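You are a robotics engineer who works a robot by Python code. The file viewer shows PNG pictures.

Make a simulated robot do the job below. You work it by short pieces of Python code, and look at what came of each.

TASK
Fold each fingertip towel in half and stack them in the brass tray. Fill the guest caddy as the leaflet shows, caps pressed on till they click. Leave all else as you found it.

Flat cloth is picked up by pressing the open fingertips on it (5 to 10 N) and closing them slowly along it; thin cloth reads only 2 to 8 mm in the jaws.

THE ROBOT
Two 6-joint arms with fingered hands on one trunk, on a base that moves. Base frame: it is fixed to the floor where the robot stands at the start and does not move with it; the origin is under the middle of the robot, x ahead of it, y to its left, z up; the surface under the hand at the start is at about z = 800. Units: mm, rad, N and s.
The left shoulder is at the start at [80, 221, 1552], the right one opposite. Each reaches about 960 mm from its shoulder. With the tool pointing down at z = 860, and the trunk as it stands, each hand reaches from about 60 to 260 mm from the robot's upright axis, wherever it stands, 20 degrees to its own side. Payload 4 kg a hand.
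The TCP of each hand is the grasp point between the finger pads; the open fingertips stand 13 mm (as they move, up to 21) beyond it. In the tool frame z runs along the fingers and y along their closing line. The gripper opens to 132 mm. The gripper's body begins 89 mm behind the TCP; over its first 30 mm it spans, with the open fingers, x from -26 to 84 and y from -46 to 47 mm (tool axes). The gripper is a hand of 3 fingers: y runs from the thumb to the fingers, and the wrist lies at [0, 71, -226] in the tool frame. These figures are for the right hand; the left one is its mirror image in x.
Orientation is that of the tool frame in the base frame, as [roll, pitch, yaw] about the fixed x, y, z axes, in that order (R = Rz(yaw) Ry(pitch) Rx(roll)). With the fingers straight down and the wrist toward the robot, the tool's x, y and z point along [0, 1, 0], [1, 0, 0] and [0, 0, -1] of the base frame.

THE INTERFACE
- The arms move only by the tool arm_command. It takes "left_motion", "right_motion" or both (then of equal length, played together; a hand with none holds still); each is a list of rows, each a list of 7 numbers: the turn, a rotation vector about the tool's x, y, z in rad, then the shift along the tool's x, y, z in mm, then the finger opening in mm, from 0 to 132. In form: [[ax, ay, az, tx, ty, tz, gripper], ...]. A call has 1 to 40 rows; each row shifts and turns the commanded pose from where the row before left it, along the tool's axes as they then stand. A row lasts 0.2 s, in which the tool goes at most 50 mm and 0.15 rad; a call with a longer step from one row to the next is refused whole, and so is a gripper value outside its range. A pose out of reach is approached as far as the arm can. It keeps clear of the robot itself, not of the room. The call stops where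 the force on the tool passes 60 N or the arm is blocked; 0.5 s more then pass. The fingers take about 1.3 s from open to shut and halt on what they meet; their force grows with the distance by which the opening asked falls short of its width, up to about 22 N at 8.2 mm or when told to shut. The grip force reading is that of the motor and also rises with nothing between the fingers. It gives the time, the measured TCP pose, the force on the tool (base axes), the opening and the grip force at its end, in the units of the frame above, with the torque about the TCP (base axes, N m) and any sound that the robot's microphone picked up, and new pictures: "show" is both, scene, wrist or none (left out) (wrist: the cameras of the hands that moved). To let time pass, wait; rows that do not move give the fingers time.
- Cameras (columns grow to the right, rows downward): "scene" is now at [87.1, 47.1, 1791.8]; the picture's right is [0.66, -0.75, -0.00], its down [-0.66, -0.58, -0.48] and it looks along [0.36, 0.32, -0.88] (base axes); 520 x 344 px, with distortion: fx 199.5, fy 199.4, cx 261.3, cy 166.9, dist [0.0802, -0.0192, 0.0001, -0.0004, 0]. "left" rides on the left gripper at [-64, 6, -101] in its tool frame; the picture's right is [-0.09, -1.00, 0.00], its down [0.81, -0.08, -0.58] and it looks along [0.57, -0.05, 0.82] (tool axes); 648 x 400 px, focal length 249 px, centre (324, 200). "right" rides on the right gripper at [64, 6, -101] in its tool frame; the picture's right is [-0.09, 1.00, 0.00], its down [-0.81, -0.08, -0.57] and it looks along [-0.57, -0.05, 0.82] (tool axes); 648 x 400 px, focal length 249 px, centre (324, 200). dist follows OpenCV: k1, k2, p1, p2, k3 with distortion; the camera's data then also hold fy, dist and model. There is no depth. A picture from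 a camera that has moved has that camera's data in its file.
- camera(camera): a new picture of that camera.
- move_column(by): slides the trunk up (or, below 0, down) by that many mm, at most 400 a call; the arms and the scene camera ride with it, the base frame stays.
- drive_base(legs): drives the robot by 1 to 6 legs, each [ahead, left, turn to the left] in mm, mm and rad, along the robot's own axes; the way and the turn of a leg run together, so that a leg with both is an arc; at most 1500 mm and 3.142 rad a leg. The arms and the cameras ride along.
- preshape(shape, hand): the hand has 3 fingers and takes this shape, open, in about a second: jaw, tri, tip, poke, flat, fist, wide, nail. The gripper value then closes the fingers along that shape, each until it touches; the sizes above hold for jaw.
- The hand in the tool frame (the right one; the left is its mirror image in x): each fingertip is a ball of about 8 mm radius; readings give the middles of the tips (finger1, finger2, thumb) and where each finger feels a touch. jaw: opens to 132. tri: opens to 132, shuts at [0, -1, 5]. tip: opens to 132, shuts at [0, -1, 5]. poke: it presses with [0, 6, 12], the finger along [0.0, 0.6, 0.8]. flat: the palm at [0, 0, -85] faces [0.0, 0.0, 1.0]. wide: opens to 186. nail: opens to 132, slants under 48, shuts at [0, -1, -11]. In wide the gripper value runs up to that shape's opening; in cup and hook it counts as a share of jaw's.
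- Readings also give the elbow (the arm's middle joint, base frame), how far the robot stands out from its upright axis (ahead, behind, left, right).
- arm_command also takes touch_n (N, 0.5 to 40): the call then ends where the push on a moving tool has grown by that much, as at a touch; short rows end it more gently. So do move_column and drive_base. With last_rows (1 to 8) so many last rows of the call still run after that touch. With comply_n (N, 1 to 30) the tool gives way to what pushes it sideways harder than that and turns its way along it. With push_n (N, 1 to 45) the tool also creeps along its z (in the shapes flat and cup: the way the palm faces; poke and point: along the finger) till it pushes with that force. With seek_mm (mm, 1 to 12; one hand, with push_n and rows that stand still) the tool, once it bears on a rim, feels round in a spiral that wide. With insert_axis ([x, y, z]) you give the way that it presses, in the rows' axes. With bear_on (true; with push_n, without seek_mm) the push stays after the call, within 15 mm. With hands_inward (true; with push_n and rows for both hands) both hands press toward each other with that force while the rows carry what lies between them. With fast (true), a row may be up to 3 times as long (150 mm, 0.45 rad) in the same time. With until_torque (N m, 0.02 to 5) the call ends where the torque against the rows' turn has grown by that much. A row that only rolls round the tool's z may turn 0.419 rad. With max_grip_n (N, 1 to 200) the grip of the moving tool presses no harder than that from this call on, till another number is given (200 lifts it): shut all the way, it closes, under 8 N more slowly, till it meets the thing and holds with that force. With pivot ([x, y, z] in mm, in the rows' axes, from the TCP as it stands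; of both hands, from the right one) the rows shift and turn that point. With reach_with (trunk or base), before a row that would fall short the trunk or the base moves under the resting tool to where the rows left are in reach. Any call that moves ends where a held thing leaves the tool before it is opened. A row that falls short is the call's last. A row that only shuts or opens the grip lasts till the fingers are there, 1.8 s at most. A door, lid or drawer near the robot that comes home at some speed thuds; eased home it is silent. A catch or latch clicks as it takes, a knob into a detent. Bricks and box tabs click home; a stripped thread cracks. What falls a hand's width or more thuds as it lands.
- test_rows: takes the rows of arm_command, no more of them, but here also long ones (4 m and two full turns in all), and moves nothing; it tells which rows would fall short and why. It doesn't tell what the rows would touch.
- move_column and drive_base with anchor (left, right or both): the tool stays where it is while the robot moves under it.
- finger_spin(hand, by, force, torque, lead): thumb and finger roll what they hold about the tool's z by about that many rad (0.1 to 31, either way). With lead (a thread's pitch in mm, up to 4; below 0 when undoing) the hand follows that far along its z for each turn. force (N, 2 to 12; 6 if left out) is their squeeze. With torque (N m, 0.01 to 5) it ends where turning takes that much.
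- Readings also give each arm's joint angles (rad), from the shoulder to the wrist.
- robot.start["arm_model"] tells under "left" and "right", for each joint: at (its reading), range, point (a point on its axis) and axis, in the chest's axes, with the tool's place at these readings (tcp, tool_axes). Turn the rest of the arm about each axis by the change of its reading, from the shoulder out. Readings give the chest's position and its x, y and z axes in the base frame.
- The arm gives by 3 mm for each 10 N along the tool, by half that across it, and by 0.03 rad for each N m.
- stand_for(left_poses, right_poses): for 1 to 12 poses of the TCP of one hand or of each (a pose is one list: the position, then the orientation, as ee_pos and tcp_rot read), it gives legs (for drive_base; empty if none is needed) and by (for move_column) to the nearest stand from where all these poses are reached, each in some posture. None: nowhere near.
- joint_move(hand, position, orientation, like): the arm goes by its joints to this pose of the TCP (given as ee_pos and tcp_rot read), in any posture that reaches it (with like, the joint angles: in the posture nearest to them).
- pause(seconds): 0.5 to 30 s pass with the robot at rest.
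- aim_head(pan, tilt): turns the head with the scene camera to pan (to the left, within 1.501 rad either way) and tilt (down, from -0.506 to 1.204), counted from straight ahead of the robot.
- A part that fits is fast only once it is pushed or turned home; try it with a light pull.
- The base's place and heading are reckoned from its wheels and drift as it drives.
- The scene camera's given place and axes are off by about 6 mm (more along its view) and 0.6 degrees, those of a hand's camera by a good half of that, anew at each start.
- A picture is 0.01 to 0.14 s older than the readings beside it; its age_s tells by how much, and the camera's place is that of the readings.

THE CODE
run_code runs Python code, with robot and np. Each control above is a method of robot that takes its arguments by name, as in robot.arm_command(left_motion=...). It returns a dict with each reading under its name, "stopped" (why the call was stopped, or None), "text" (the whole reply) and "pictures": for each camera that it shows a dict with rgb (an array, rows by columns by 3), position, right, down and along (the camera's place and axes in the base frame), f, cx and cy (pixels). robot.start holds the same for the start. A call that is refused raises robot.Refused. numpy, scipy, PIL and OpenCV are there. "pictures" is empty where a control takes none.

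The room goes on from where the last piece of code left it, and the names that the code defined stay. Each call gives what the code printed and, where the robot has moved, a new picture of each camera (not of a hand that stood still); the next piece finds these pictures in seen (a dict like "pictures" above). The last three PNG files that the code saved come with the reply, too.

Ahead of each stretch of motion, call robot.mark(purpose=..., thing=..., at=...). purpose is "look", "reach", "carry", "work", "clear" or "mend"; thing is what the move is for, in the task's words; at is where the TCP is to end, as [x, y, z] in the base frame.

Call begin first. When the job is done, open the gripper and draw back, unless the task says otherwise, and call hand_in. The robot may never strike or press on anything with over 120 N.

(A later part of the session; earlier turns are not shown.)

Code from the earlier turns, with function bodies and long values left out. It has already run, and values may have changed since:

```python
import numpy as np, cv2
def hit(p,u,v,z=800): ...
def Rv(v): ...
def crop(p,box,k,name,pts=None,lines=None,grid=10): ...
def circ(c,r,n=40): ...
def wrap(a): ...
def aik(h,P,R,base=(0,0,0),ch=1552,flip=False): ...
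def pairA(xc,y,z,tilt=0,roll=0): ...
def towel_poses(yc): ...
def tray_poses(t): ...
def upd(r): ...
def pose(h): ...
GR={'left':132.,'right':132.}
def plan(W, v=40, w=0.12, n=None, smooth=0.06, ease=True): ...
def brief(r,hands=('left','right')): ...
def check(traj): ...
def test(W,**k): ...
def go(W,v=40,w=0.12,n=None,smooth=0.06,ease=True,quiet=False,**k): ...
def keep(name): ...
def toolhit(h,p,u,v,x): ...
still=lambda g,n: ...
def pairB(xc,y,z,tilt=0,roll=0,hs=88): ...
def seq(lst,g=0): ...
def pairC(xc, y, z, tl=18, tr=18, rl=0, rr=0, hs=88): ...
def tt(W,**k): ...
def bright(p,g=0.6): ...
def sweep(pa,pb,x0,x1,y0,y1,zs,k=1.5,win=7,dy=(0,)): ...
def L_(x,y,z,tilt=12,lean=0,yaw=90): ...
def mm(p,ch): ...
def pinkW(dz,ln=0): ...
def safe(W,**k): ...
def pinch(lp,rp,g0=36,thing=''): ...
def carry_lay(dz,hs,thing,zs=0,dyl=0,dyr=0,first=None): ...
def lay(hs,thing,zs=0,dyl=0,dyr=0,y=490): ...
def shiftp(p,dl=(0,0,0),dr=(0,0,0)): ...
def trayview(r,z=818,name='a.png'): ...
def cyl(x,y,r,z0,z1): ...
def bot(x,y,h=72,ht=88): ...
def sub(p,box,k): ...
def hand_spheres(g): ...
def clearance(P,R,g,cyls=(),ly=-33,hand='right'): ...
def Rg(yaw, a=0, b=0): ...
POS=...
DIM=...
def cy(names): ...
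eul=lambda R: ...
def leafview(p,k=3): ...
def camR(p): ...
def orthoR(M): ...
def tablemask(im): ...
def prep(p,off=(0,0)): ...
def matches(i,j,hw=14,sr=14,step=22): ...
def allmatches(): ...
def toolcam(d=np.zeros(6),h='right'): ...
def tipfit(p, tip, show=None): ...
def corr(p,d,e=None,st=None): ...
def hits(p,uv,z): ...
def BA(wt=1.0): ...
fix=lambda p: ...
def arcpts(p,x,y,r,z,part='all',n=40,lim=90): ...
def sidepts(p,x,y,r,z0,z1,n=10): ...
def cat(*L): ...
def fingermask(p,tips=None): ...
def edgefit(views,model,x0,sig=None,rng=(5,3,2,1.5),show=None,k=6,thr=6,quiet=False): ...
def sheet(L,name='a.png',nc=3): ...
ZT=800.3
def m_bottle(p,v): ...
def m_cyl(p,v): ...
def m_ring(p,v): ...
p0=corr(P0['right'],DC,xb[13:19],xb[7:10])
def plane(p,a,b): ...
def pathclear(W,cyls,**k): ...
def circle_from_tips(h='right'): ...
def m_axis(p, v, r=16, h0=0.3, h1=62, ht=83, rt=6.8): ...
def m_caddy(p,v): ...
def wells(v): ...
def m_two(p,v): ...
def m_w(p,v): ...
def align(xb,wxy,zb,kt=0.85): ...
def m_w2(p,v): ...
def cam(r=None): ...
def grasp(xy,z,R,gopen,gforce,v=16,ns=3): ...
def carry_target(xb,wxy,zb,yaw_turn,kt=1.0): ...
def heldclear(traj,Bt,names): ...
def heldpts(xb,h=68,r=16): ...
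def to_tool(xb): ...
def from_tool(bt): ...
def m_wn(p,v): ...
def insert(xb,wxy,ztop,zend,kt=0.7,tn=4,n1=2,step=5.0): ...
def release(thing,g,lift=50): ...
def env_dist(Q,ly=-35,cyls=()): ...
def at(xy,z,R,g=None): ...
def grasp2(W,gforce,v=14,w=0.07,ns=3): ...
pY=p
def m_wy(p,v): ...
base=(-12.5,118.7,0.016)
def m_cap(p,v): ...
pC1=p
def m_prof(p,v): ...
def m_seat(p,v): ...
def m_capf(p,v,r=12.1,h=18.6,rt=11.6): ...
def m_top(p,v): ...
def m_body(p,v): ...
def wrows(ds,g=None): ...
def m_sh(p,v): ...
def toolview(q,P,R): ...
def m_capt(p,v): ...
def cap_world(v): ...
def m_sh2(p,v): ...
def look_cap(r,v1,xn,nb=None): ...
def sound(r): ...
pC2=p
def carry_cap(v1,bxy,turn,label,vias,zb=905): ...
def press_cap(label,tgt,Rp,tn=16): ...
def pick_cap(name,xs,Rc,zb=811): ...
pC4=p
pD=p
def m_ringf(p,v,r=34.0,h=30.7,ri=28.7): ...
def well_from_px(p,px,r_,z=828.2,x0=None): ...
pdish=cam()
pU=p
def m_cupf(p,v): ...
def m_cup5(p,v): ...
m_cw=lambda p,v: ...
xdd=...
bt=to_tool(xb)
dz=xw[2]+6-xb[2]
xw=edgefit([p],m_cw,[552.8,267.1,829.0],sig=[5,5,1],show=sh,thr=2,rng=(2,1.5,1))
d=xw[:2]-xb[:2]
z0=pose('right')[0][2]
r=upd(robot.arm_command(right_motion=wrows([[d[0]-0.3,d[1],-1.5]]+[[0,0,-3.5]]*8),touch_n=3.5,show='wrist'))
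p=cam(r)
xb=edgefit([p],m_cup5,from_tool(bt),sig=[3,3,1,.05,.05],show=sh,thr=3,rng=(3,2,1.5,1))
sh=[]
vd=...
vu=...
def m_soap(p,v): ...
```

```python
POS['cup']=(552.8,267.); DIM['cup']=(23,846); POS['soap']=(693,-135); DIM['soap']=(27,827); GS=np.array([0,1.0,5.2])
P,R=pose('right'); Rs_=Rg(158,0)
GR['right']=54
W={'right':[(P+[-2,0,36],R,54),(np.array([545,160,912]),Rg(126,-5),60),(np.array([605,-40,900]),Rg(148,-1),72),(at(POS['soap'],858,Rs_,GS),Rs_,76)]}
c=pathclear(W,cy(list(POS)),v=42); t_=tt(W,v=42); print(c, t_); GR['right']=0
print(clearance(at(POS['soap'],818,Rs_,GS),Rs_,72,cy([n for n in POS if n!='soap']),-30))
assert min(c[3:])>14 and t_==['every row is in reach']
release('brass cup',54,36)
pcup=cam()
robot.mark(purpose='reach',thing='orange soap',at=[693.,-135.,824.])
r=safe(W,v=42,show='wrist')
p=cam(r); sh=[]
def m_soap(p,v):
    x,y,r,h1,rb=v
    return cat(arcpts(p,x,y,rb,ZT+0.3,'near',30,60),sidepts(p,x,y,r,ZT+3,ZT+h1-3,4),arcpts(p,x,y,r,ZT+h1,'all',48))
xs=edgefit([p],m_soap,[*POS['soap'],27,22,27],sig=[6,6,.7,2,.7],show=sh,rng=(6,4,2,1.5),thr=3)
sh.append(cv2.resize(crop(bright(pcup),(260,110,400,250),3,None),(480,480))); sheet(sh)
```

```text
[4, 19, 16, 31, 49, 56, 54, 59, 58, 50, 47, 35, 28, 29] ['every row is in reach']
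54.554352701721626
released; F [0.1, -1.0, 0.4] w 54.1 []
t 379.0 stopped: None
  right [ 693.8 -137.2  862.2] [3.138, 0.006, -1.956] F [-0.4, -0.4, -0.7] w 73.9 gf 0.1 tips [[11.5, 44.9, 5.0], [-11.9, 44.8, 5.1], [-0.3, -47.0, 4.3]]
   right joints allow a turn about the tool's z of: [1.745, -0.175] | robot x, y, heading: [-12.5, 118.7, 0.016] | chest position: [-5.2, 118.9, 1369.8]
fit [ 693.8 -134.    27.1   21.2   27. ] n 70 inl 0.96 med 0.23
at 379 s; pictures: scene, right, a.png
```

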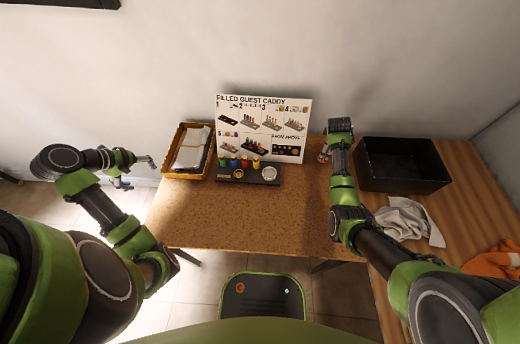

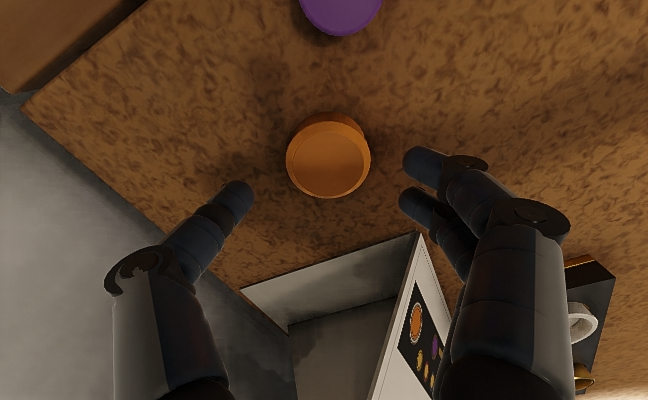

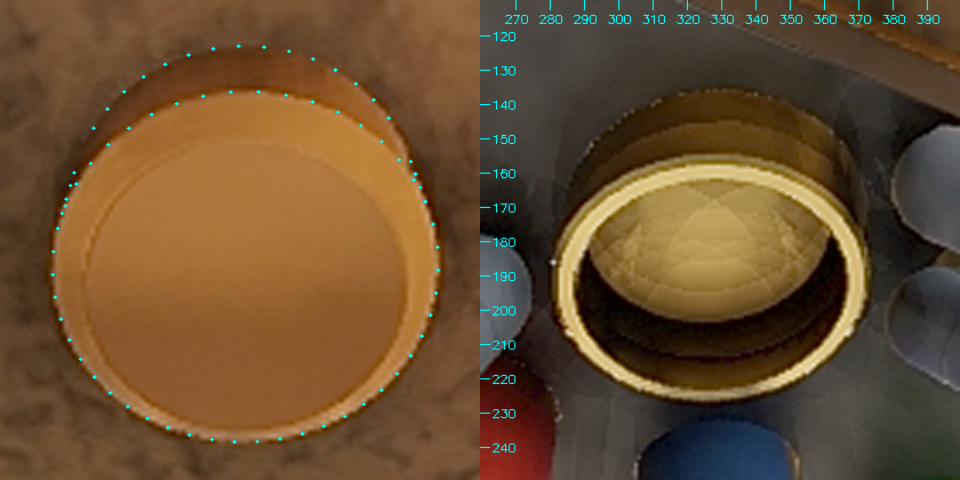

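```python
pS=p; POS['soap']=tuple(xs[:2]); Rs_=pose('right')[1]; vs=xs.copy()
W={'right':[(at(xs[:2],838,Rs_,GS),Rs_,74),(at(xs[:2],817,Rs_,GS),Rs_,70)]}
c=pathclear(W,cy(list(POS)),v=12,w=0.07); print(c); assert min(c)>5
r=grasp2(W,12,v=12)
def m_soapf(p,v):
    Rb=Rv([v[3],v[4],0]); q=dict(p); q['position']=Rb.T@(p['position']-v[:3])
    P,T=cat(arcpts(q,0,0,27.0,0.3,'near',30,50),arcpts(q,0,0,27.1,21.3,'all',56))
    return P@Rb.T+v[:3],T@Rb.T
p=cam(r); sh=[]; P,R=pose('right'); cc=circle_from_tips()[0]; c0=P+R@[0,cc[1],5]
xg=edgefit([p],m_soapf,[c0[0],c0[1],ZT,0,0],sig=[3,3,1.5,.05,.05],rng=(6,4,3,2,1.5),thr=3,show=sh); print(xg,c0,P); sheet(sh)
```

```text
[26, 20, 14, 10, 9, 9]
t 382.3 stopped: None
  right [ 693.9 -134.   821.8] [3.141, 0.008, -1.958] F [-0.1, 0.2, 0.1] w 46.5 gf 11.7 tips [[12.1, 32.2, 5.4], [-12.0, 29.9, 5.2], [-0.3, -31.5, 4.4]]
   left_mean force: [-0.18, -0.01, 0.05] | right_mean force: [0.15, 0.14, 0.0] | right_touch: [[9.9, 27.1, 4.8], [-8.5, 25.1, 4.9], [1.0, -24.7, 3.6]] | right joints allow a turn about the tool's z of: [1.571, -0.175] | robot x, y, heading: [-12.5, 118.7, 0.016] | chest position: [-5.1, 118.9, 1369.8]
circle (array([2.925, 0.929]), np.float64(24.589123658261848))
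fit [ 692.6 -134.   800.3   -0.    -0. ] n 71 inl 0.99 med 0.23
[ 692.6   -133.97   800.35    -0.      -0.016] [ 693.052 -133.611  816.801] [ 693.9 -134.   821.8]
at 382 s; pictures: scene, right, a.png
```

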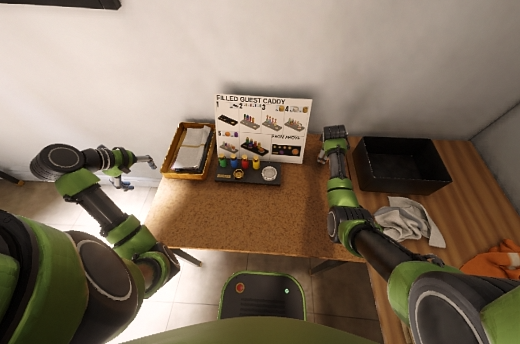

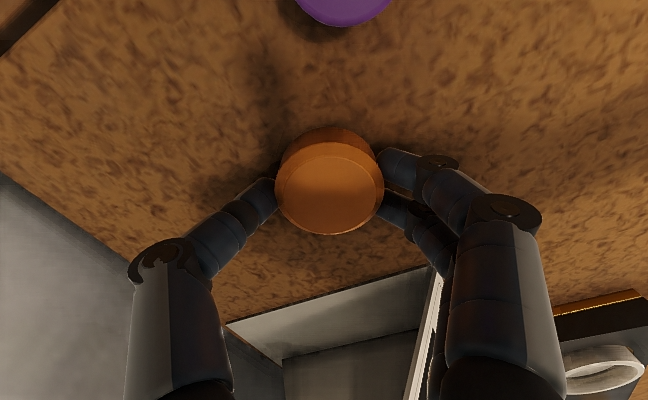

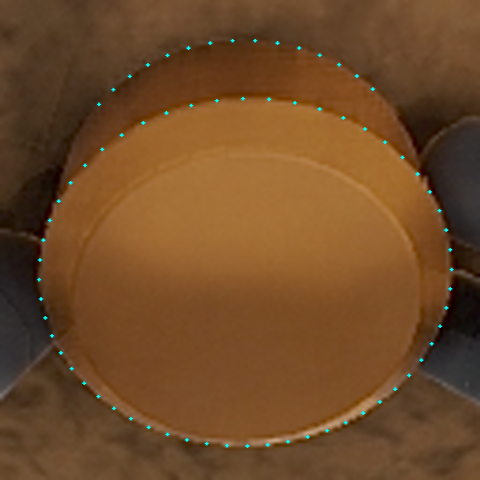

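```python
POS.pop('soap'); bt=to_tool(xg); P,R=pose('right')
P1,R1=carry_target(xg,(570.7,125.8),854,3,kt=0.8)
W={'right':[(P+[-4,2,36],R,0),(np.array([615,-60,885]),R,0),(np.array([572,60,890]),R1,0),(P1,R1,0)]}
rows,traj=plan(W,v=36)
c1_=[round(clearance(P_,R_,50,cy(list(POS)),-28)) for P_,R_,g in traj['right']]; print(c1_,[((P_+R_@bt[0])).round().tolist() for P_,R_,g in traj['right']])
assert min(c1_)>14
robot.mark(purpose='carry',thing='orange soap',at=[572.,126.,853.])
r=safe(W,v=36,show='wrist')
p=cam(r); sh=[]; print(from_tool(bt))
xb=edgefit([p],m_soapf,from_tool(bt),sig=[3,3,1,.05,.05],show=sh,thr=3,rng=(4,3,2,1.5,1)); print(xb)
sheet(sh); crop(bright(p),(250,80,410,245),6,'b.png',pts=list(circ([570.7,125.8,839],28.7,25))+list(circ([570.7,125.8,839],34,25)))
```

```text
[53, 58, 63, 66, 54, 50, 57, 53, 39, 31, 25, 23] [[691.0, -133.0, 808.0], [685.0, -128.0, 829.0], [666.0, -111.0, 844.0], [643.0, -88.0, 853.0], [621.0, -64.0, 861.0], [605.0, -36.0, 864.0], [594.0, -4.0, 866.0], [582.0, 28.0, 867.0], [573.0, 60.0, 867.0], [571.0, 93.0, 861.0], [571.0, 118.0, 856.0], [571.0, 126.0, 854.0]]
t 385.1 stopped: None
  right [569.7 124.9 874.1] [3.127, -0.001, -1.907] F [0.2, -0.1, -0.6] w 46.5 gf 12.1 tips [[12.1, 32.2, 5.4], [-12.0, 29.9, 5.2], [-0.3, -31.5, 4.4]]
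   right_touch: [[9.9, 27.4, 4.9], [-9.3, 25.5, 5.8], [0.8, -24.8, 4.3]] | right joints allow a turn about the tool's z of: [1.047, -0.524] | robot x, y, heading: [-12.5, 118.7, 0.016] | chest position: [-6.4, 118.5, 1370.0]
[568.053 124.78  852.674  -0.003  -0.   ]
fit [568.1 124.8 853.   -0.   -0. ] n 69 inl 0.9 med 0.24
[568.144 124.824 853.039  -0.006  -0.001]
at 385 s; pictures: scene, right, a.png, b.png
```

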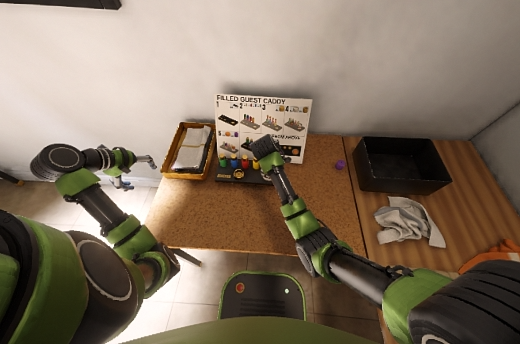

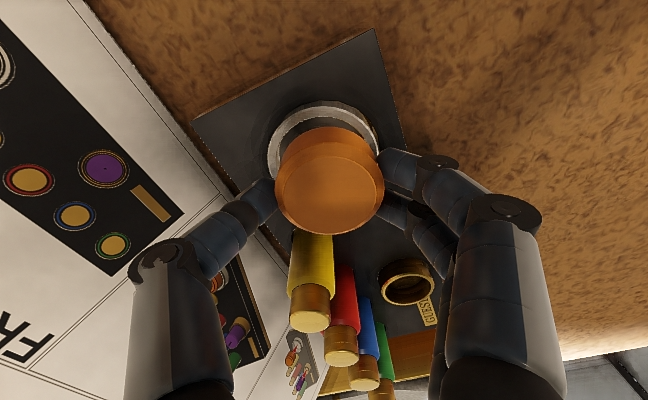

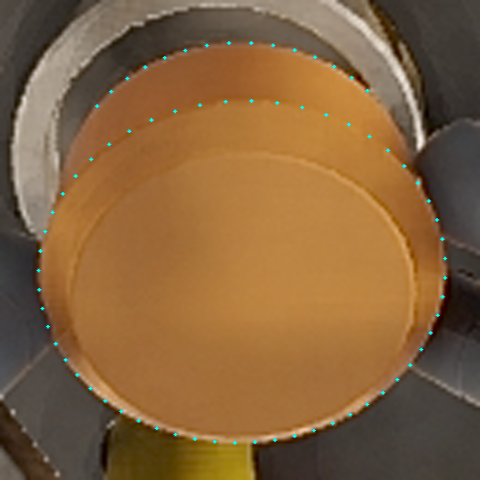

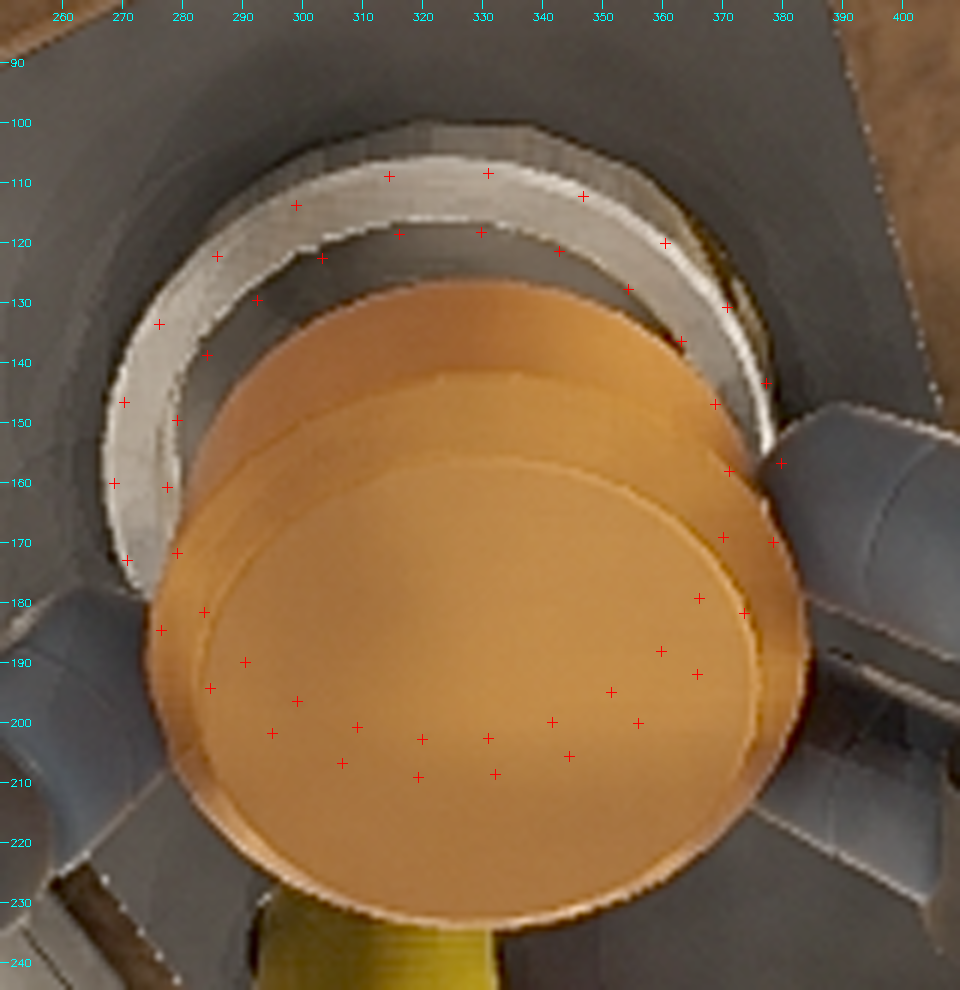

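```python
sh=[]
m_dr=lambda p,v:cat(arcpts(p,v[0],v[1],34,v[2],'near',70,95),arcpts(p,v[0],v[1],28.7,v[2],'near',50,65))
xw=edgefit([p],m_dr,[571.3,124.3,839],sig=[4,4,2],show=sh,thr=3,rng=(3,2,1.5,1)); print(xw,xw[:3]-xb[:3])
xcu=edgefit([p],lambda p,v:cat(arcpts(p,v[0],v[1],22,v[2],'all',40),arcpts(p,v[0],v[1],19.6,v[2],'all',40)),[553,266,845],sig=[4,4,3],show=sh,thr=3,rng=(4,3,2,1.5,1)); print(xcu)
# dish top over the caddy top, from the picture taken after letting go
x1=edgefit([pdish],lambda p,v:cat(arcpts(p,v[0],v[1],34,v[2],'all',60),arcpts(p,v[0],v[1],28.7,v[2],'near',50,75)),[571.5,125,839],sig=[4,4,3],show=sh,thr=3,rng=(4,3,2,1.5,1)); print(x1)
x2=edgefit([pcup],lambda p,v:cat(arcpts(p,v[0],v[1],22,v[2],'all',40),arcpts(p,v[0],v[1],19.6,v[2],'all',40)),[552.5,267,845],sig=[4,4,3],show=sh,thr=3,rng=(4,3,2,1.5,1)); print(x2)
sheet(sh,nc=2)
```

```text
fit [571.  124.3 839.7] n 60 inl 0.98 med 0.26
[571.011 124.347 839.739] [  2.867  -0.477 -13.299]
fit [552.7 262.5 845. ] n 71 inl 0.92 med 0.14
[552.721 262.538 844.982]
fit [572.2 124.9 839.9] n 85 inl 0.94 med 0.25
[572.193 124.94  839.941]
fit [552.7 265.7 845. ] n 80 inl 1.0 med 0.24
[552.69  265.719 844.978]
at 385 s; pictures: a.png
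```

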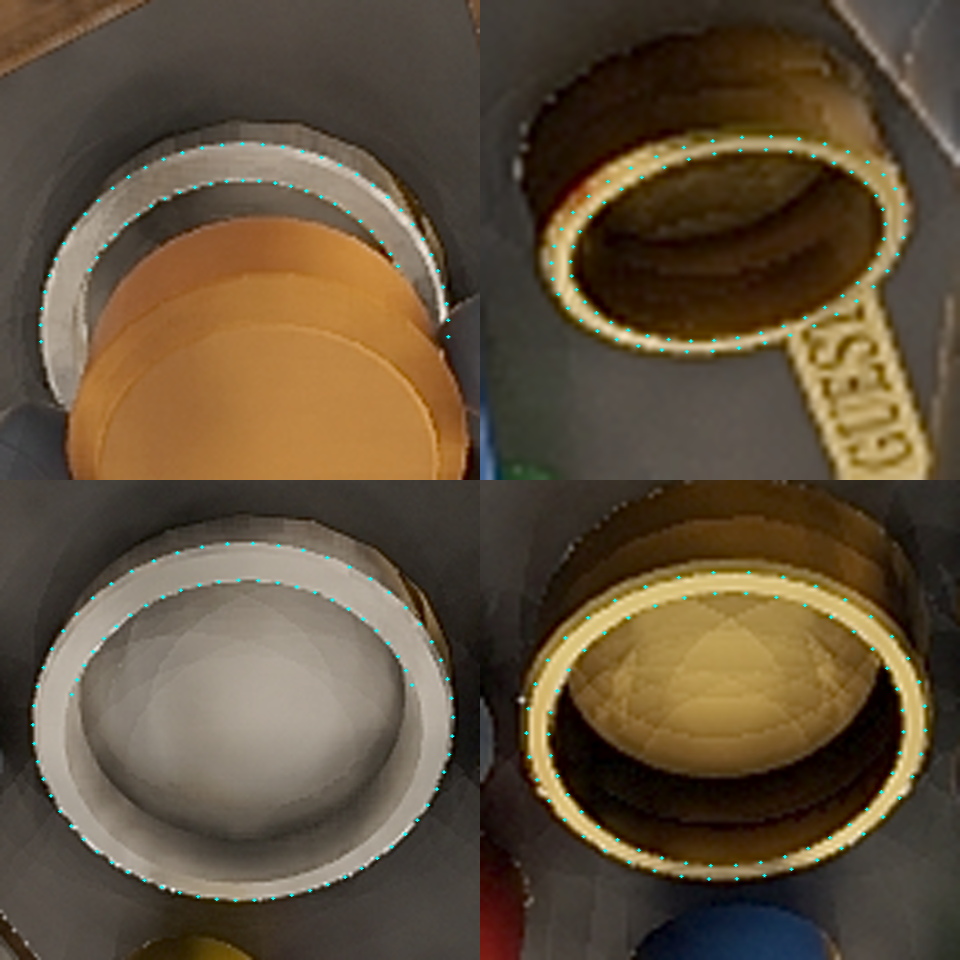

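```python
bt=to_tool(xb)
r=upd(robot.arm_command(right_motion=wrows([[1.2,-0.25,-4.5]]*2),show='wrist'))
p=cam(r); sh=[]
xb=edgefit([p],m_soapf,from_tool(bt),sig=[3,3,1,.05,.05],show=sh,thr=3,rng=(3,2,1.5,1)); print(xb)
m_do=lambda p,v:arcpts(p,v[0],v[1],34,v[2],'near',70,90)
xw=edgefit([p],m_do,[571.2,124.8,839.7],sig=[4,4,1],show=sh,thr=3,rng=(4,3,2,1.5,1)); print(xw,xw[:3]-xb[:3]); sheet(sh)
crop(bright(p),(255,90,405,185),7,'b.png')
```

```text
fit [573.9 125.6 845.4  -0.   -0. ] n 70 inl 0.97 med 0.19
[573.902 125.603 845.418  -0.014  -0.006]
fit [571.2 125.1 840.4] n 34 inl 0.94 med 0.2
[571.239 125.062 840.389] [-2.663 -0.541 -5.029]
at 386 s; pictures: scene, right, a.png, b.png
```

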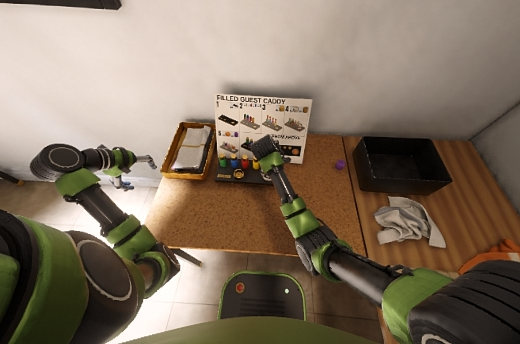

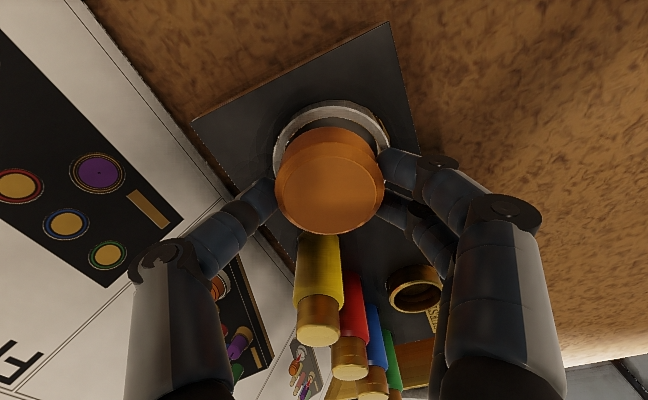

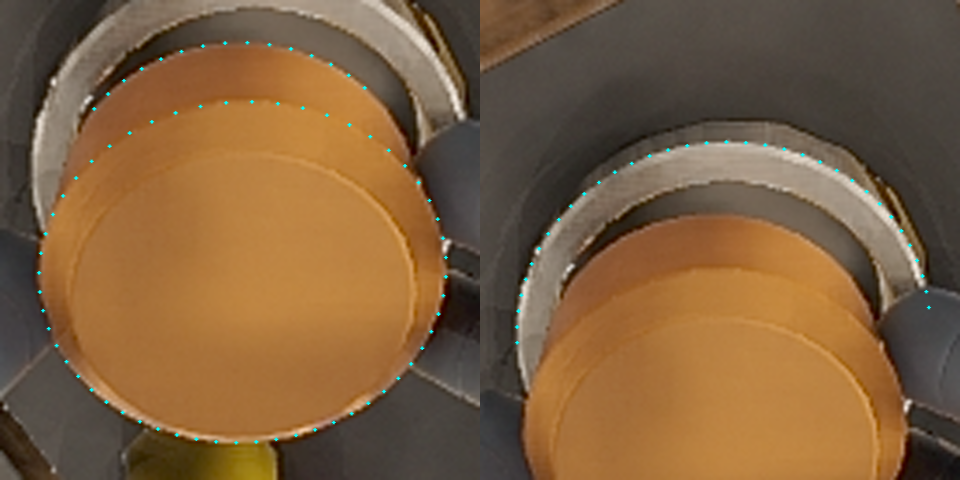

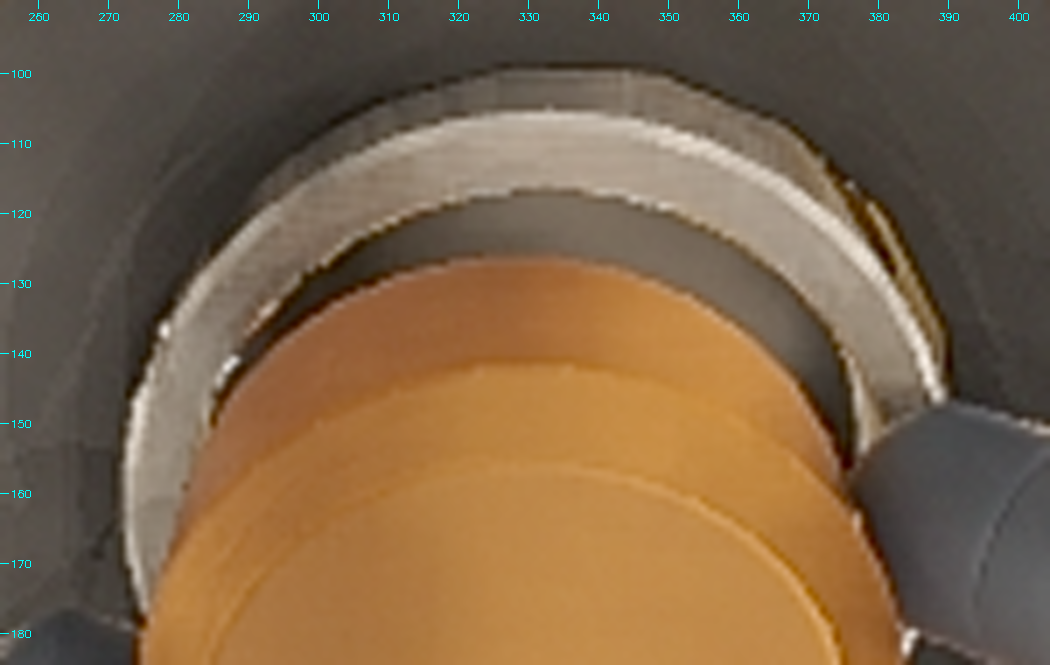

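```python
z0=pose('right')[0][2]
r=upd(robot.arm_command(right_motion=wrows([[-1.4,-0.3,-0.7],[-1.2,-0.3,-1.2]]+[[0,0,-2.8]]*6),touch_n=3.5,show='wrist')); brief(r,['right'])
print('down',z0-pose('right')[0][2]); p=cam(r); sh=[]
xb=edgefit([p],m_soapf,from_tool(bt),sig=[3,3,1,.05,.05],show=sh,thr=3,rng=(3,2,1.5,1)); print(xb)
xw=edgefit([p],m_do,[571.2,124.8,839.9],sig=[4,4,1],show=sh,thr=3,rng=(4,3,2,1.5,1)); print(xw,xw[:3]-xb[:3]); sheet(sh)
```

```text
t 388.0 stopped: stopped in row 8 (right hand): the force on the tool changed by as much as was asked; the commanded pose now lies on the row's line, as far along as the tool got
  right [572.1 124.5 856.2] [3.128, -0.001, -1.908] F [-0.1, 1.5, 0.1] w 46.6 gf 11.9 tips [[12.1, 32.2, 5.4], [-12.0, 29.9, 5.2], [-0.3, -31.5, 4.4]]
   right_touch: [[9.0, 27.3, 5.1], [-8.6, 25.0, 5.8], [0.9, -25.3, 4.2]] | right joints allow a turn about the tool's z of: [1.222, -0.524] | robot x, y, heading: [-12.5, 118.7, 0.016] | chest position: [-6.5, 118.6, 1370.0] | stopped in row 8 (right hand): the force on the tool changed by as much as was asked; the commanded pose now lies on the row's line, as far along as the tool got
down 10.099999999999909
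fit [570.3 124.2 835.4  -0.1   0. ] n 71 inl 0.96 med 0.23
[570.267 124.17  835.362  -0.051   0.014]
fit [570.4 125.  839.4] n 32 inl 0.97 med 0.05
[570.414 124.969 839.448] [0.147 0.799 4.086]
at 388 s; pictures: scene, right, a.png
```

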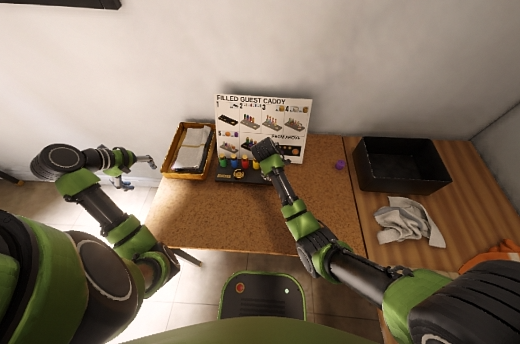

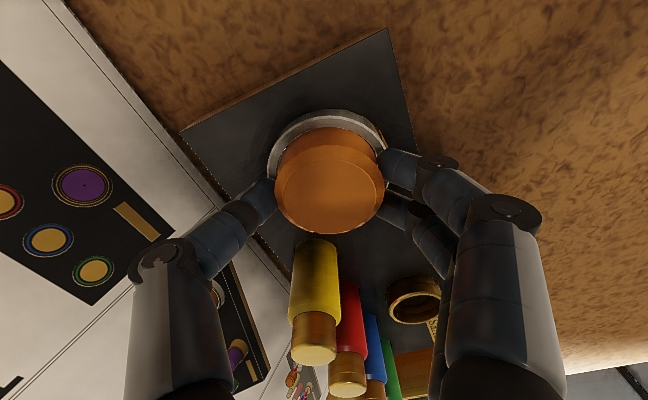

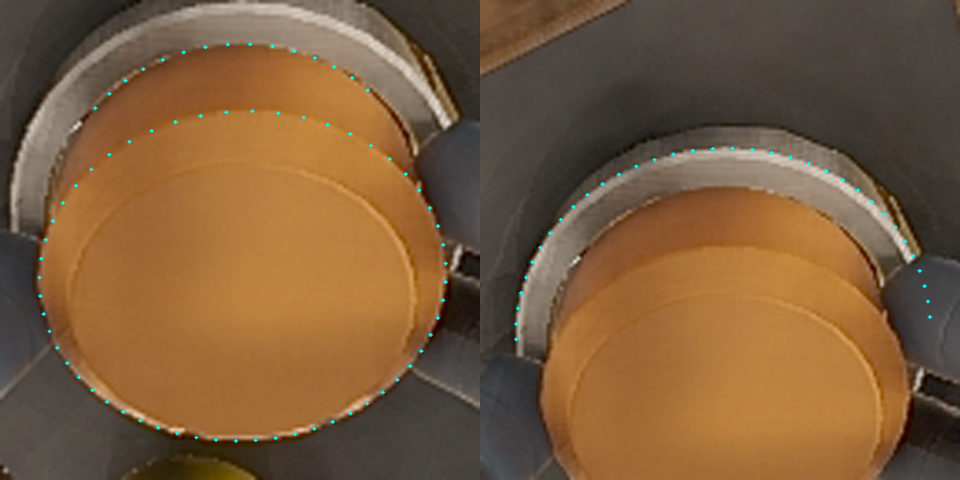

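```python
z0=pose('right')[0][2]
r=upd(robot.arm_command(right_motion=wrows([[0.3,1.5,0.3]]+[[0,0,-1.8]]*4),touch_n=3.5,show='wrist')); brief(r,['right'])
print('down',z0-pose('right')[0][2]); p=cam(r); sh=[]
xb=edgefit([p],m_soapf,from_tool(bt),sig=[3,3,1,.05,.05],show=sh,thr=3,rng=(3,2,1.5,1)); print(xb)
xw=edgefit([p],m_do,[570.6,125,839.6],sig=[4,4,1],show=sh,thr=3,rng=(4,3,2,1.5,1)); print(xw,xw[:3]-xb[:3]); sheet(sh)
```

```text
t 389.4 stopped: stopped in row 5 (right hand): the force on the tool changed by as much as was asked; the commanded pose now lies on the row's line, as far along as the tool got
  right [573.2 125.7 854.6] [3.128, -0.001, -1.908] F [0.0, -0.7, 0.0] w 47.0 gf 11.8 tips [[12.1, 32.2, 5.4], [-12.0, 29.9, 5.2], [-0.3, -31.5, 4.4]]
   right_touch: [[10.2, 27.6, 6.5], [-9.4, 24.7, 4.4], [1.2, -25.1, 4.4]] | right joints allow a turn about the tool's z of: [1.222, -0.524] | robot x, y, heading: [-12.5, 118.7, 0.016] | chest position: [-6.4, 118.5, 1370.0] | stopped in row 5 (right hand): the force on the tool changed by as much as was asked; the commanded pose now lies on the row's line, as far along as the tool got
down 1.6000000000000227
fit [571.  125.  834.2  -0.    0. ] n 71 inl 0.9 med 0.24
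[570.996 125.043 834.185  -0.03    0.012]
fit [570.8 124.9 840.4] n 32 inl 0.94 med 0.23
[570.815 124.905 840.4  ] [-0.181 -0.138  6.214]
at 389 s; pictures: scene, a.png
```

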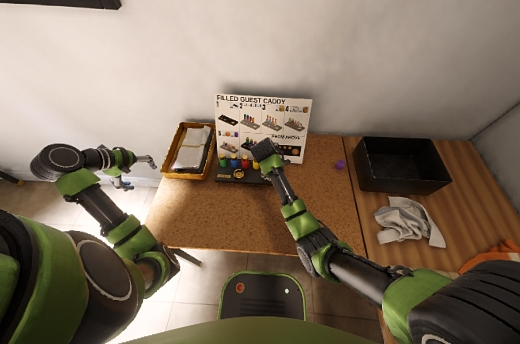

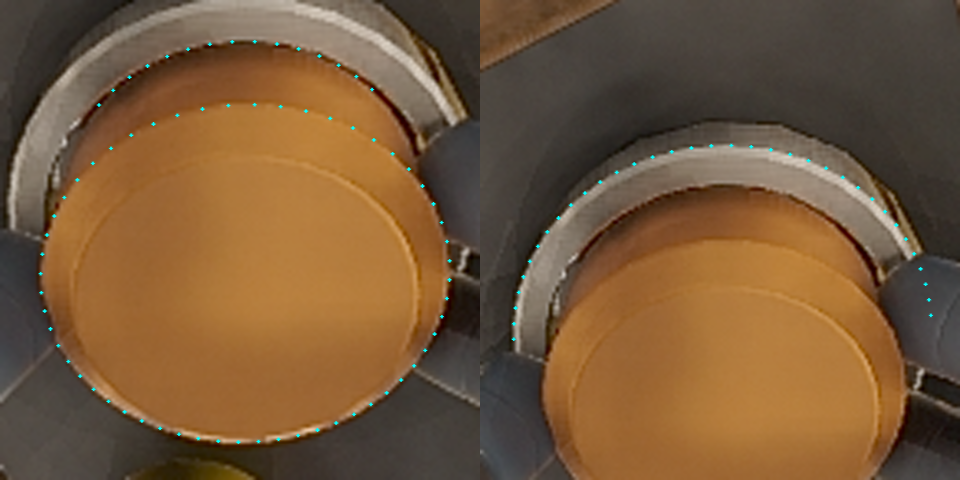

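```python
release('orange soap',66,30)
psoap=cam(); sh=[]
def m_soapt(p,v):
    Rb=Rv([v[3],v[4],0]); q=dict(p); q['position']=Rb.T@(p['position']-v[:3])
    P,T=arcpts(q,0,0,27.1,21.3,'all',56); return P@Rb.T+v[:3],T@Rb.T
xb=edgefit([psoap],m_soapt,[571,125,829.5,0,0],sig=[3,3,3,.05,.05],show=sh,thr=3,rng=(4,3,2,1.5,1)); print(xb)
xw=edgefit([psoap],m_do,[570.6,125,839.6],sig=[4,4,1],show=sh,thr=3,rng=(4,3,2,1.5,1)); print(xw,xw[:3]-xb[:3]); sheet(sh)
DIM['dish']=(34.5,855); DIM['candle']=(18,846); GK=np.array([0,1.4,4.8])
for a in (-7,-3,0,4):
    print(a,'pick',[(yaw,round(clearance(at(POS['candle'],829,Rg(yaw,a),GK),Rg(yaw,a),52,[],-30))) for yaw in range(100,171,10)])
    o=[]
    for yaw in range(110,136,5):
        R_=Rg(yaw,a); P_=at(POS['cup'],857,R_,GK); o.append((yaw,round(clearance(P_,R_,46,cy(['green','blue','red','yellow','dish']),-30)),round(min(aik('right',P_+[0,0,dz],R_,base,1370)[1] for dz in (0,40,70)),2)))
    print('  place',o)
```

```text
released; F [0.0, -0.7, 0.4] w 64.7 []
fit [570.9 126.7 828.8  -0.   -0. ] n 56 inl 0.96 med 0.23
[570.9   126.661 828.806  -0.005  -0.007]
fit [570.6 125.7 839.7] n 35 inl 0.97 med 0.02
[570.638 125.677 839.665] [-0.262 -0.984 10.859]
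-7 pick [(100, 4), (110, 5), (120, 8), (130, 3), (140, -7), (150, -15), (160, -19), (170, -19)]
  place [(110, 22, np.float64(0.05)), (115, 19, np.float64(0.1)), (120, 15, np.float64(0.14)), (125, 11, np.float64(0.19)), (130, 7, np.float64(0.23)), (135, 4, np.float64(0.28))]
-3 pick [(100, 5), (110, 7), (120, 10), (130, 8), (140, -1), (150, -8), (160, -12), (170, -14)]
  place [(110, 20, np.float64(0.03)), (115, 16, np.float64(0.07)), (120, 13, np.float64(0.12)), (125, 9, np.float64(0.16)), (130, 5, np.float64(0.21)), (135, 1, np.float64(0.25))]
0 pick [(100, 5), (110, 8), (120, 12), (130, 12), (140, 4), (150, -2), (160, -6), (170, -8)]
  place [(110, 18, np.float64(0.02)), (115, 14, np.float64(0.06)), (120, 10, np.float64(0.1)), (125, 6, np.float64(0.15)), (130, 3, np.float64(0.19)), (135, -1, np.float64(0.23))]
4 pick [(100, 6), (110, 9), (120, 14), (130, 18), (140, 11), (150, 6), (160, 2), (170, 0)]
  place [(110, 15, np.float64(0.01)), (115, 11, np.float64(0.05)), (120, 7, np.float64(0.09)), (125, 3, np.float64(0.13)), (130, 0, np.float64(0.17)), (135, -3, np.float64(0.21))]
at 391 s; pictures: scene, right, a.png
```

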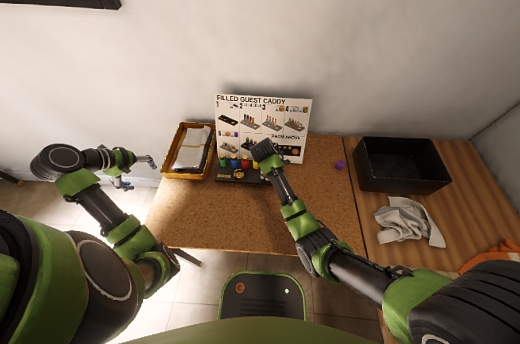

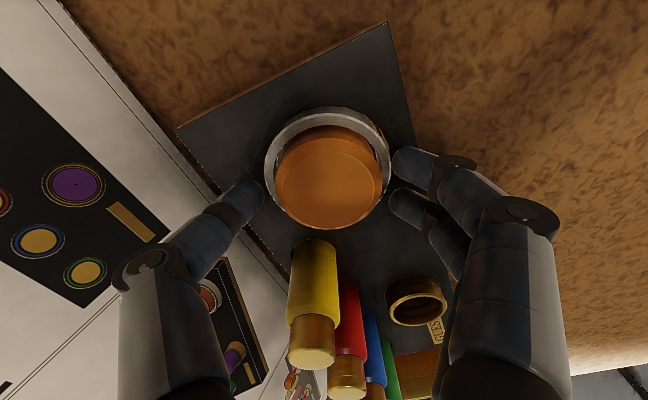

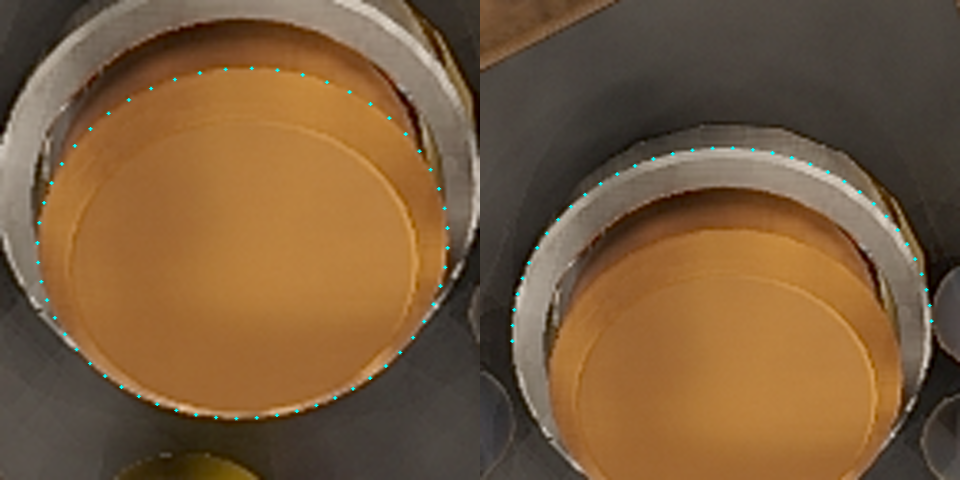

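```python
print('bin foot',hit(p0,370,280.5,800.3),hit(p0,320,283,800.3),hit(p0,440,277.5,800.3))
print('from the last cap view',hit(pC4,208,100,800.3),hit(pC4,160,225,800.3))
a=crop(bright(pC4),(0,0,330,400),3,'a.png',grid=20)
out=[]
for a in (-8,-4,0,4):
  for b in (-10,-5,0,5,10):
    pk=max((round(clearance(at(POS['candle'],829,Rg(yaw,a,b),GK),Rg(yaw,a,b),52,[],-30)),yaw) for yaw in range(100,146,5) if aik('right',at(POS['candle'],829,Rg(yaw,a,b),GK),Rg(yaw,a,b),base,1370)[1]>0.15)
    o=[]
    for yaw in range(105,136,2):
        R_=Rg(yaw,a,b); P_=at(POS['cup'],857,R_,GK); cl=clearance(P_,R_,46,cy(['green','blue','red','yellow','dish']),-30); mg=min(aik('right',P_+[0,0,dz],R_,base,1370)[1] for dz in (0,40))
        o.append((round(min(cl/15,mg/0.15),2),yaw,round(cl),round(float(mg),2)))
    print(a,b,'pick',pk,'place',max(o)[1:])
```

```text
bin foot [ 616.606 -288.609  800.3  ] [ 539.626 -288.659  800.3  ] [ 722.05  -289.734  800.3  ]
from the last cap view [ 533.083 -284.94   800.3  ] [ 647.983 -282.247  800.3  ]
-8 -10 pick (-4, 110) place (113, 17, 0.17)
-8 -5 pick (3, 120) place (115, 18, 0.17)
-8 0 pick (8, 120) place (117, 18, 0.18)
-8 5 pick (13, 125) place (119, 17, 0.19)
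-8 10 pick (18, 125) place (121, 17, 0.19)
-4 -10 pick (-1, 120) place (113, 15, 0.14)
-4 -5 pick (5, 120) place (117, 15, 0.16)
-4 0 pick (12, 125) place (117, 16, 0.16)
-4 5 pick (16, 125) place (119, 15, 0.17)
-4 10 pick (20, 130) place (119, 16, 0.16)
0 -10 pick (2, 125) place (113, 13, 0.12)
0 -5 pick (10, 125) place (115, 14, 0.13)
0 0 pick (14, 125) place (117, 13, 0.14)
0 5 pick (19, 130) place (117, 13, 0.14)
0 10 pick (25, 130) place (117, 14, 0.13)
4 -10 pick (7, 125) place (113, 11, 0.11)
4 -5 pick (12, 130) place (115, 11, 0.12)
4 0 pick (18, 130) place (115, 11, 0.12)
4 5 pick (24, 130) place (115, 12, 0.12)
4 10 pick (28, 130) place (115, 13, 0.12)
at 391 s; pictures: a.png
```

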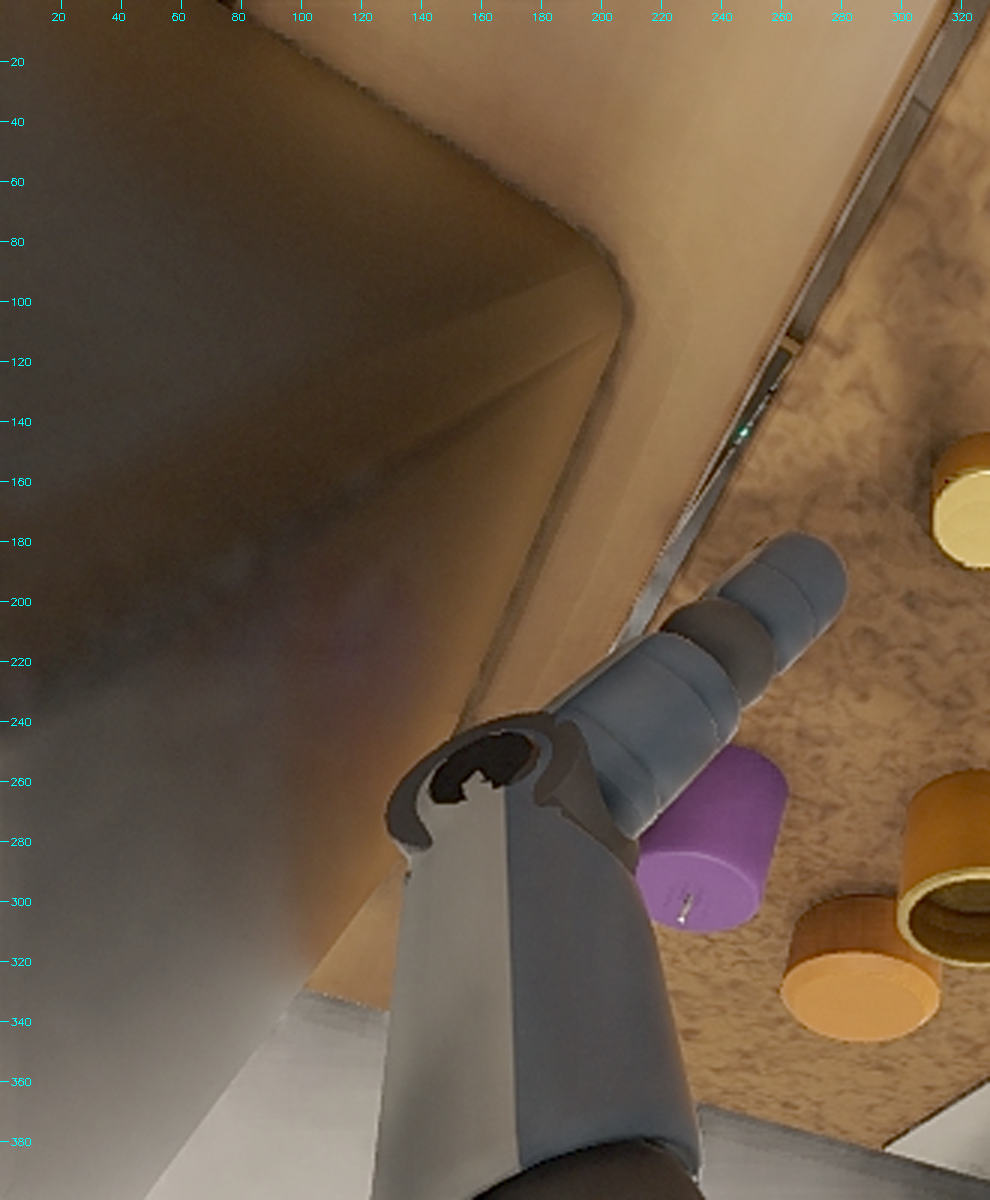

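```python
P,R=pose('right'); Rk=Rg(127,-3,5)
W={'right':[(P+[0,-2,28],R,66),(np.array([590,0,900]),Rg(148,-1,2),62),(np.array([636,-160,890]),Rg(130,-3,5),56),(at(POS['candle'],868,Rk,GK),Rk,54)]}
c=pathclear(W,cy(list(POS)),v=40); t_=tt(W,v=40); print(c, t_)
assert min(c[3:])>13 and t_==['every row is in reach']
robot.mark(purpose='reach',thing='purple candle',at=[651.,-211.,833.])
r=safe(W,v=40,show='wrist')
p=cam(r); sh=[]
def m_can(p,v):
    x,y,r,h,rt=v
    return cat(arcpts(p,x,y,r,ZT+0.3,'near',30,70),sidepts(p,x,y,r,ZT+3,ZT+h-4,8),arcpts(p,x,y,rt,ZT+h,'far',40,90))
xs=edgefit([p],m_can,[*POS['candle'],18,36.6,17.6],sig=[6,6,.5,1.5,.5],show=sh,rng=(7,4,2,1.5),thr=3); sheet(sh)
```

```text
[-2, 12, 21, 33, 60, 62, 74, 69, 42, 29, 22, 18] ['every row is in reach']
t 393.5 stopped: None
  right [ 651.1 -210.4  875.6] [-3.052, 0.052, -2.494] F [0.4, -0.2, 0.2] w 53.8 gf 0.1 tips [[12.2, 34.1, 5.1], [-11.5, 35.5, 5.8], [0.1, -35.5, 4.3]]
   right joints allow a turn about the tool's z of: [1.396, -0.524] | robot x, y, heading: [-12.5, 118.7, 0.016] | chest position: [-5.8, 119.1, 1370.5]
fit [ 648.8 -208.5   17.8   36.2   18. ] n 51 inl 1.0 med 0.06
at 394 s; pictures: scene, right, a.png
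```

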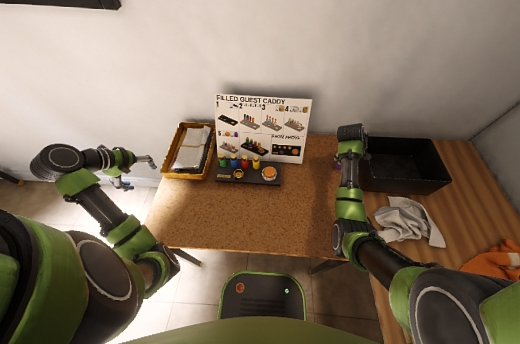

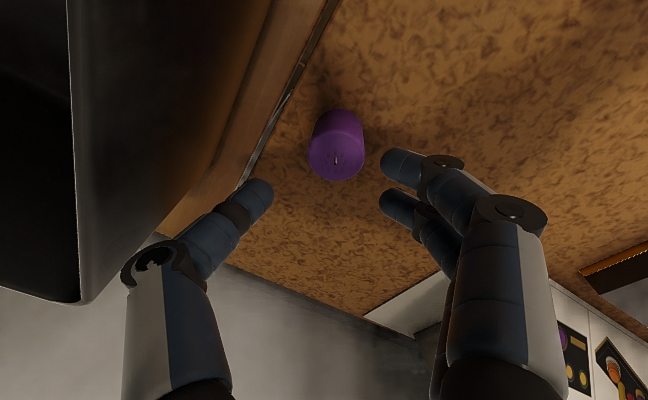

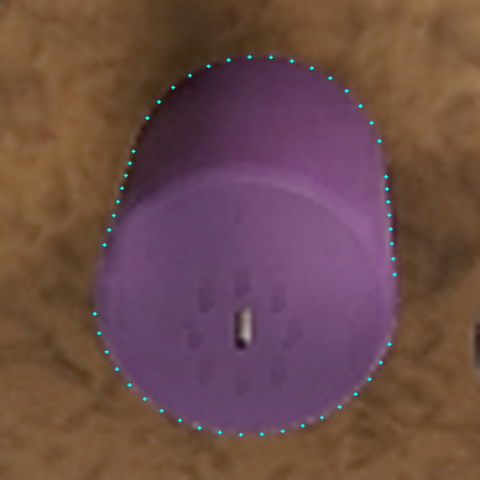

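```python
pK=p; print('rim',hit(p,70,50,926),hit(p,78,250,926)); POS['candle']=tuple(xs[:2]); Rk=pose('right')[1]; DIM['candle']=(18,837)
W={'right':[(at(xs[:2],848,Rk,GK),Rk,53),(at(xs[:2],828,Rk,GK),Rk,51)]}
c=pathclear(W,cy(list(POS)),v=12,w=0.07); print(c,pathclear(W,[],v=12,w=0.07)); assert min(c)>5
r=grasp2(W,12,v=12)
def m_canf(p,v):
    Rb=Rv([v[3],v[4],0]); q=dict(p); q['position']=Rb.T@(p['position']-v[:3])
    P,T=cat(arcpts(q,0,0,17.8,0.3,'near',30,70),sidepts(q,0,0,17.8,3,16,6),arcpts(q,0,0,18,36.2,'far',40,90))
    return P@Rb.T+v[:3],T@Rb.T
p=cam(r); sh=[]; P,R=pose('right'); cc=circle_from_tips()[0]; c0=P+R@[0,cc[1],5]
xg=edgefit([p],m_canf,[c0[0],c0[1],ZT,0,0],sig=[3,3,1,.05,.05],rng=(6,4,3,2,1.5),thr=3,show=sh); print(xg,c0,P); sheet(sh)
```

```text
rim [ 616.027 -282.729  926.   ] [ 685.177 -282.88   926.   ]
[19, 18, 11, 9, 8, 8] [19, 19, 19, 20, 20, 20]
t 397.0 stopped: None
  right [ 650.2 -211.7  832.2] [-3.051, 0.05, -2.494] F [0.1, 0.1, -0.1] w 29.2 gf 12.2 tips [[12.0, 22.4, 5.4], [-11.9, 23.0, 5.6], [-0.4, -21.8, 2.7]]
   left_mean force: [0.05, -0.07, 0.07] | right_mean force: [-0.02, 0.04, 0.16] | right_touch: [[8.6, 16.4, 6.1], [-8.4, 17.9, 6.1], [-1.5, -16.2, 3.6]] | right joints allow a turn about the tool's z of: [1.745, -0.524] | robot x, y, heading: [-12.5, 118.7, 0.016] | chest position: [-5.7, 119.1, 1370.4]
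circle (array([-0.468,  2.058]), np.float64(15.858596084057801))
fit [ 649.8 -210.7  801.2   -0.    -0. ] n 45 inl 0.89 med 0.28
[ 649.806 -210.688  801.188   -0.029   -0.022] [ 649.442 -210.27   827.041] [ 650.2 -211.7  832.2]
at 397 s; pictures: scene, right, a.png
```

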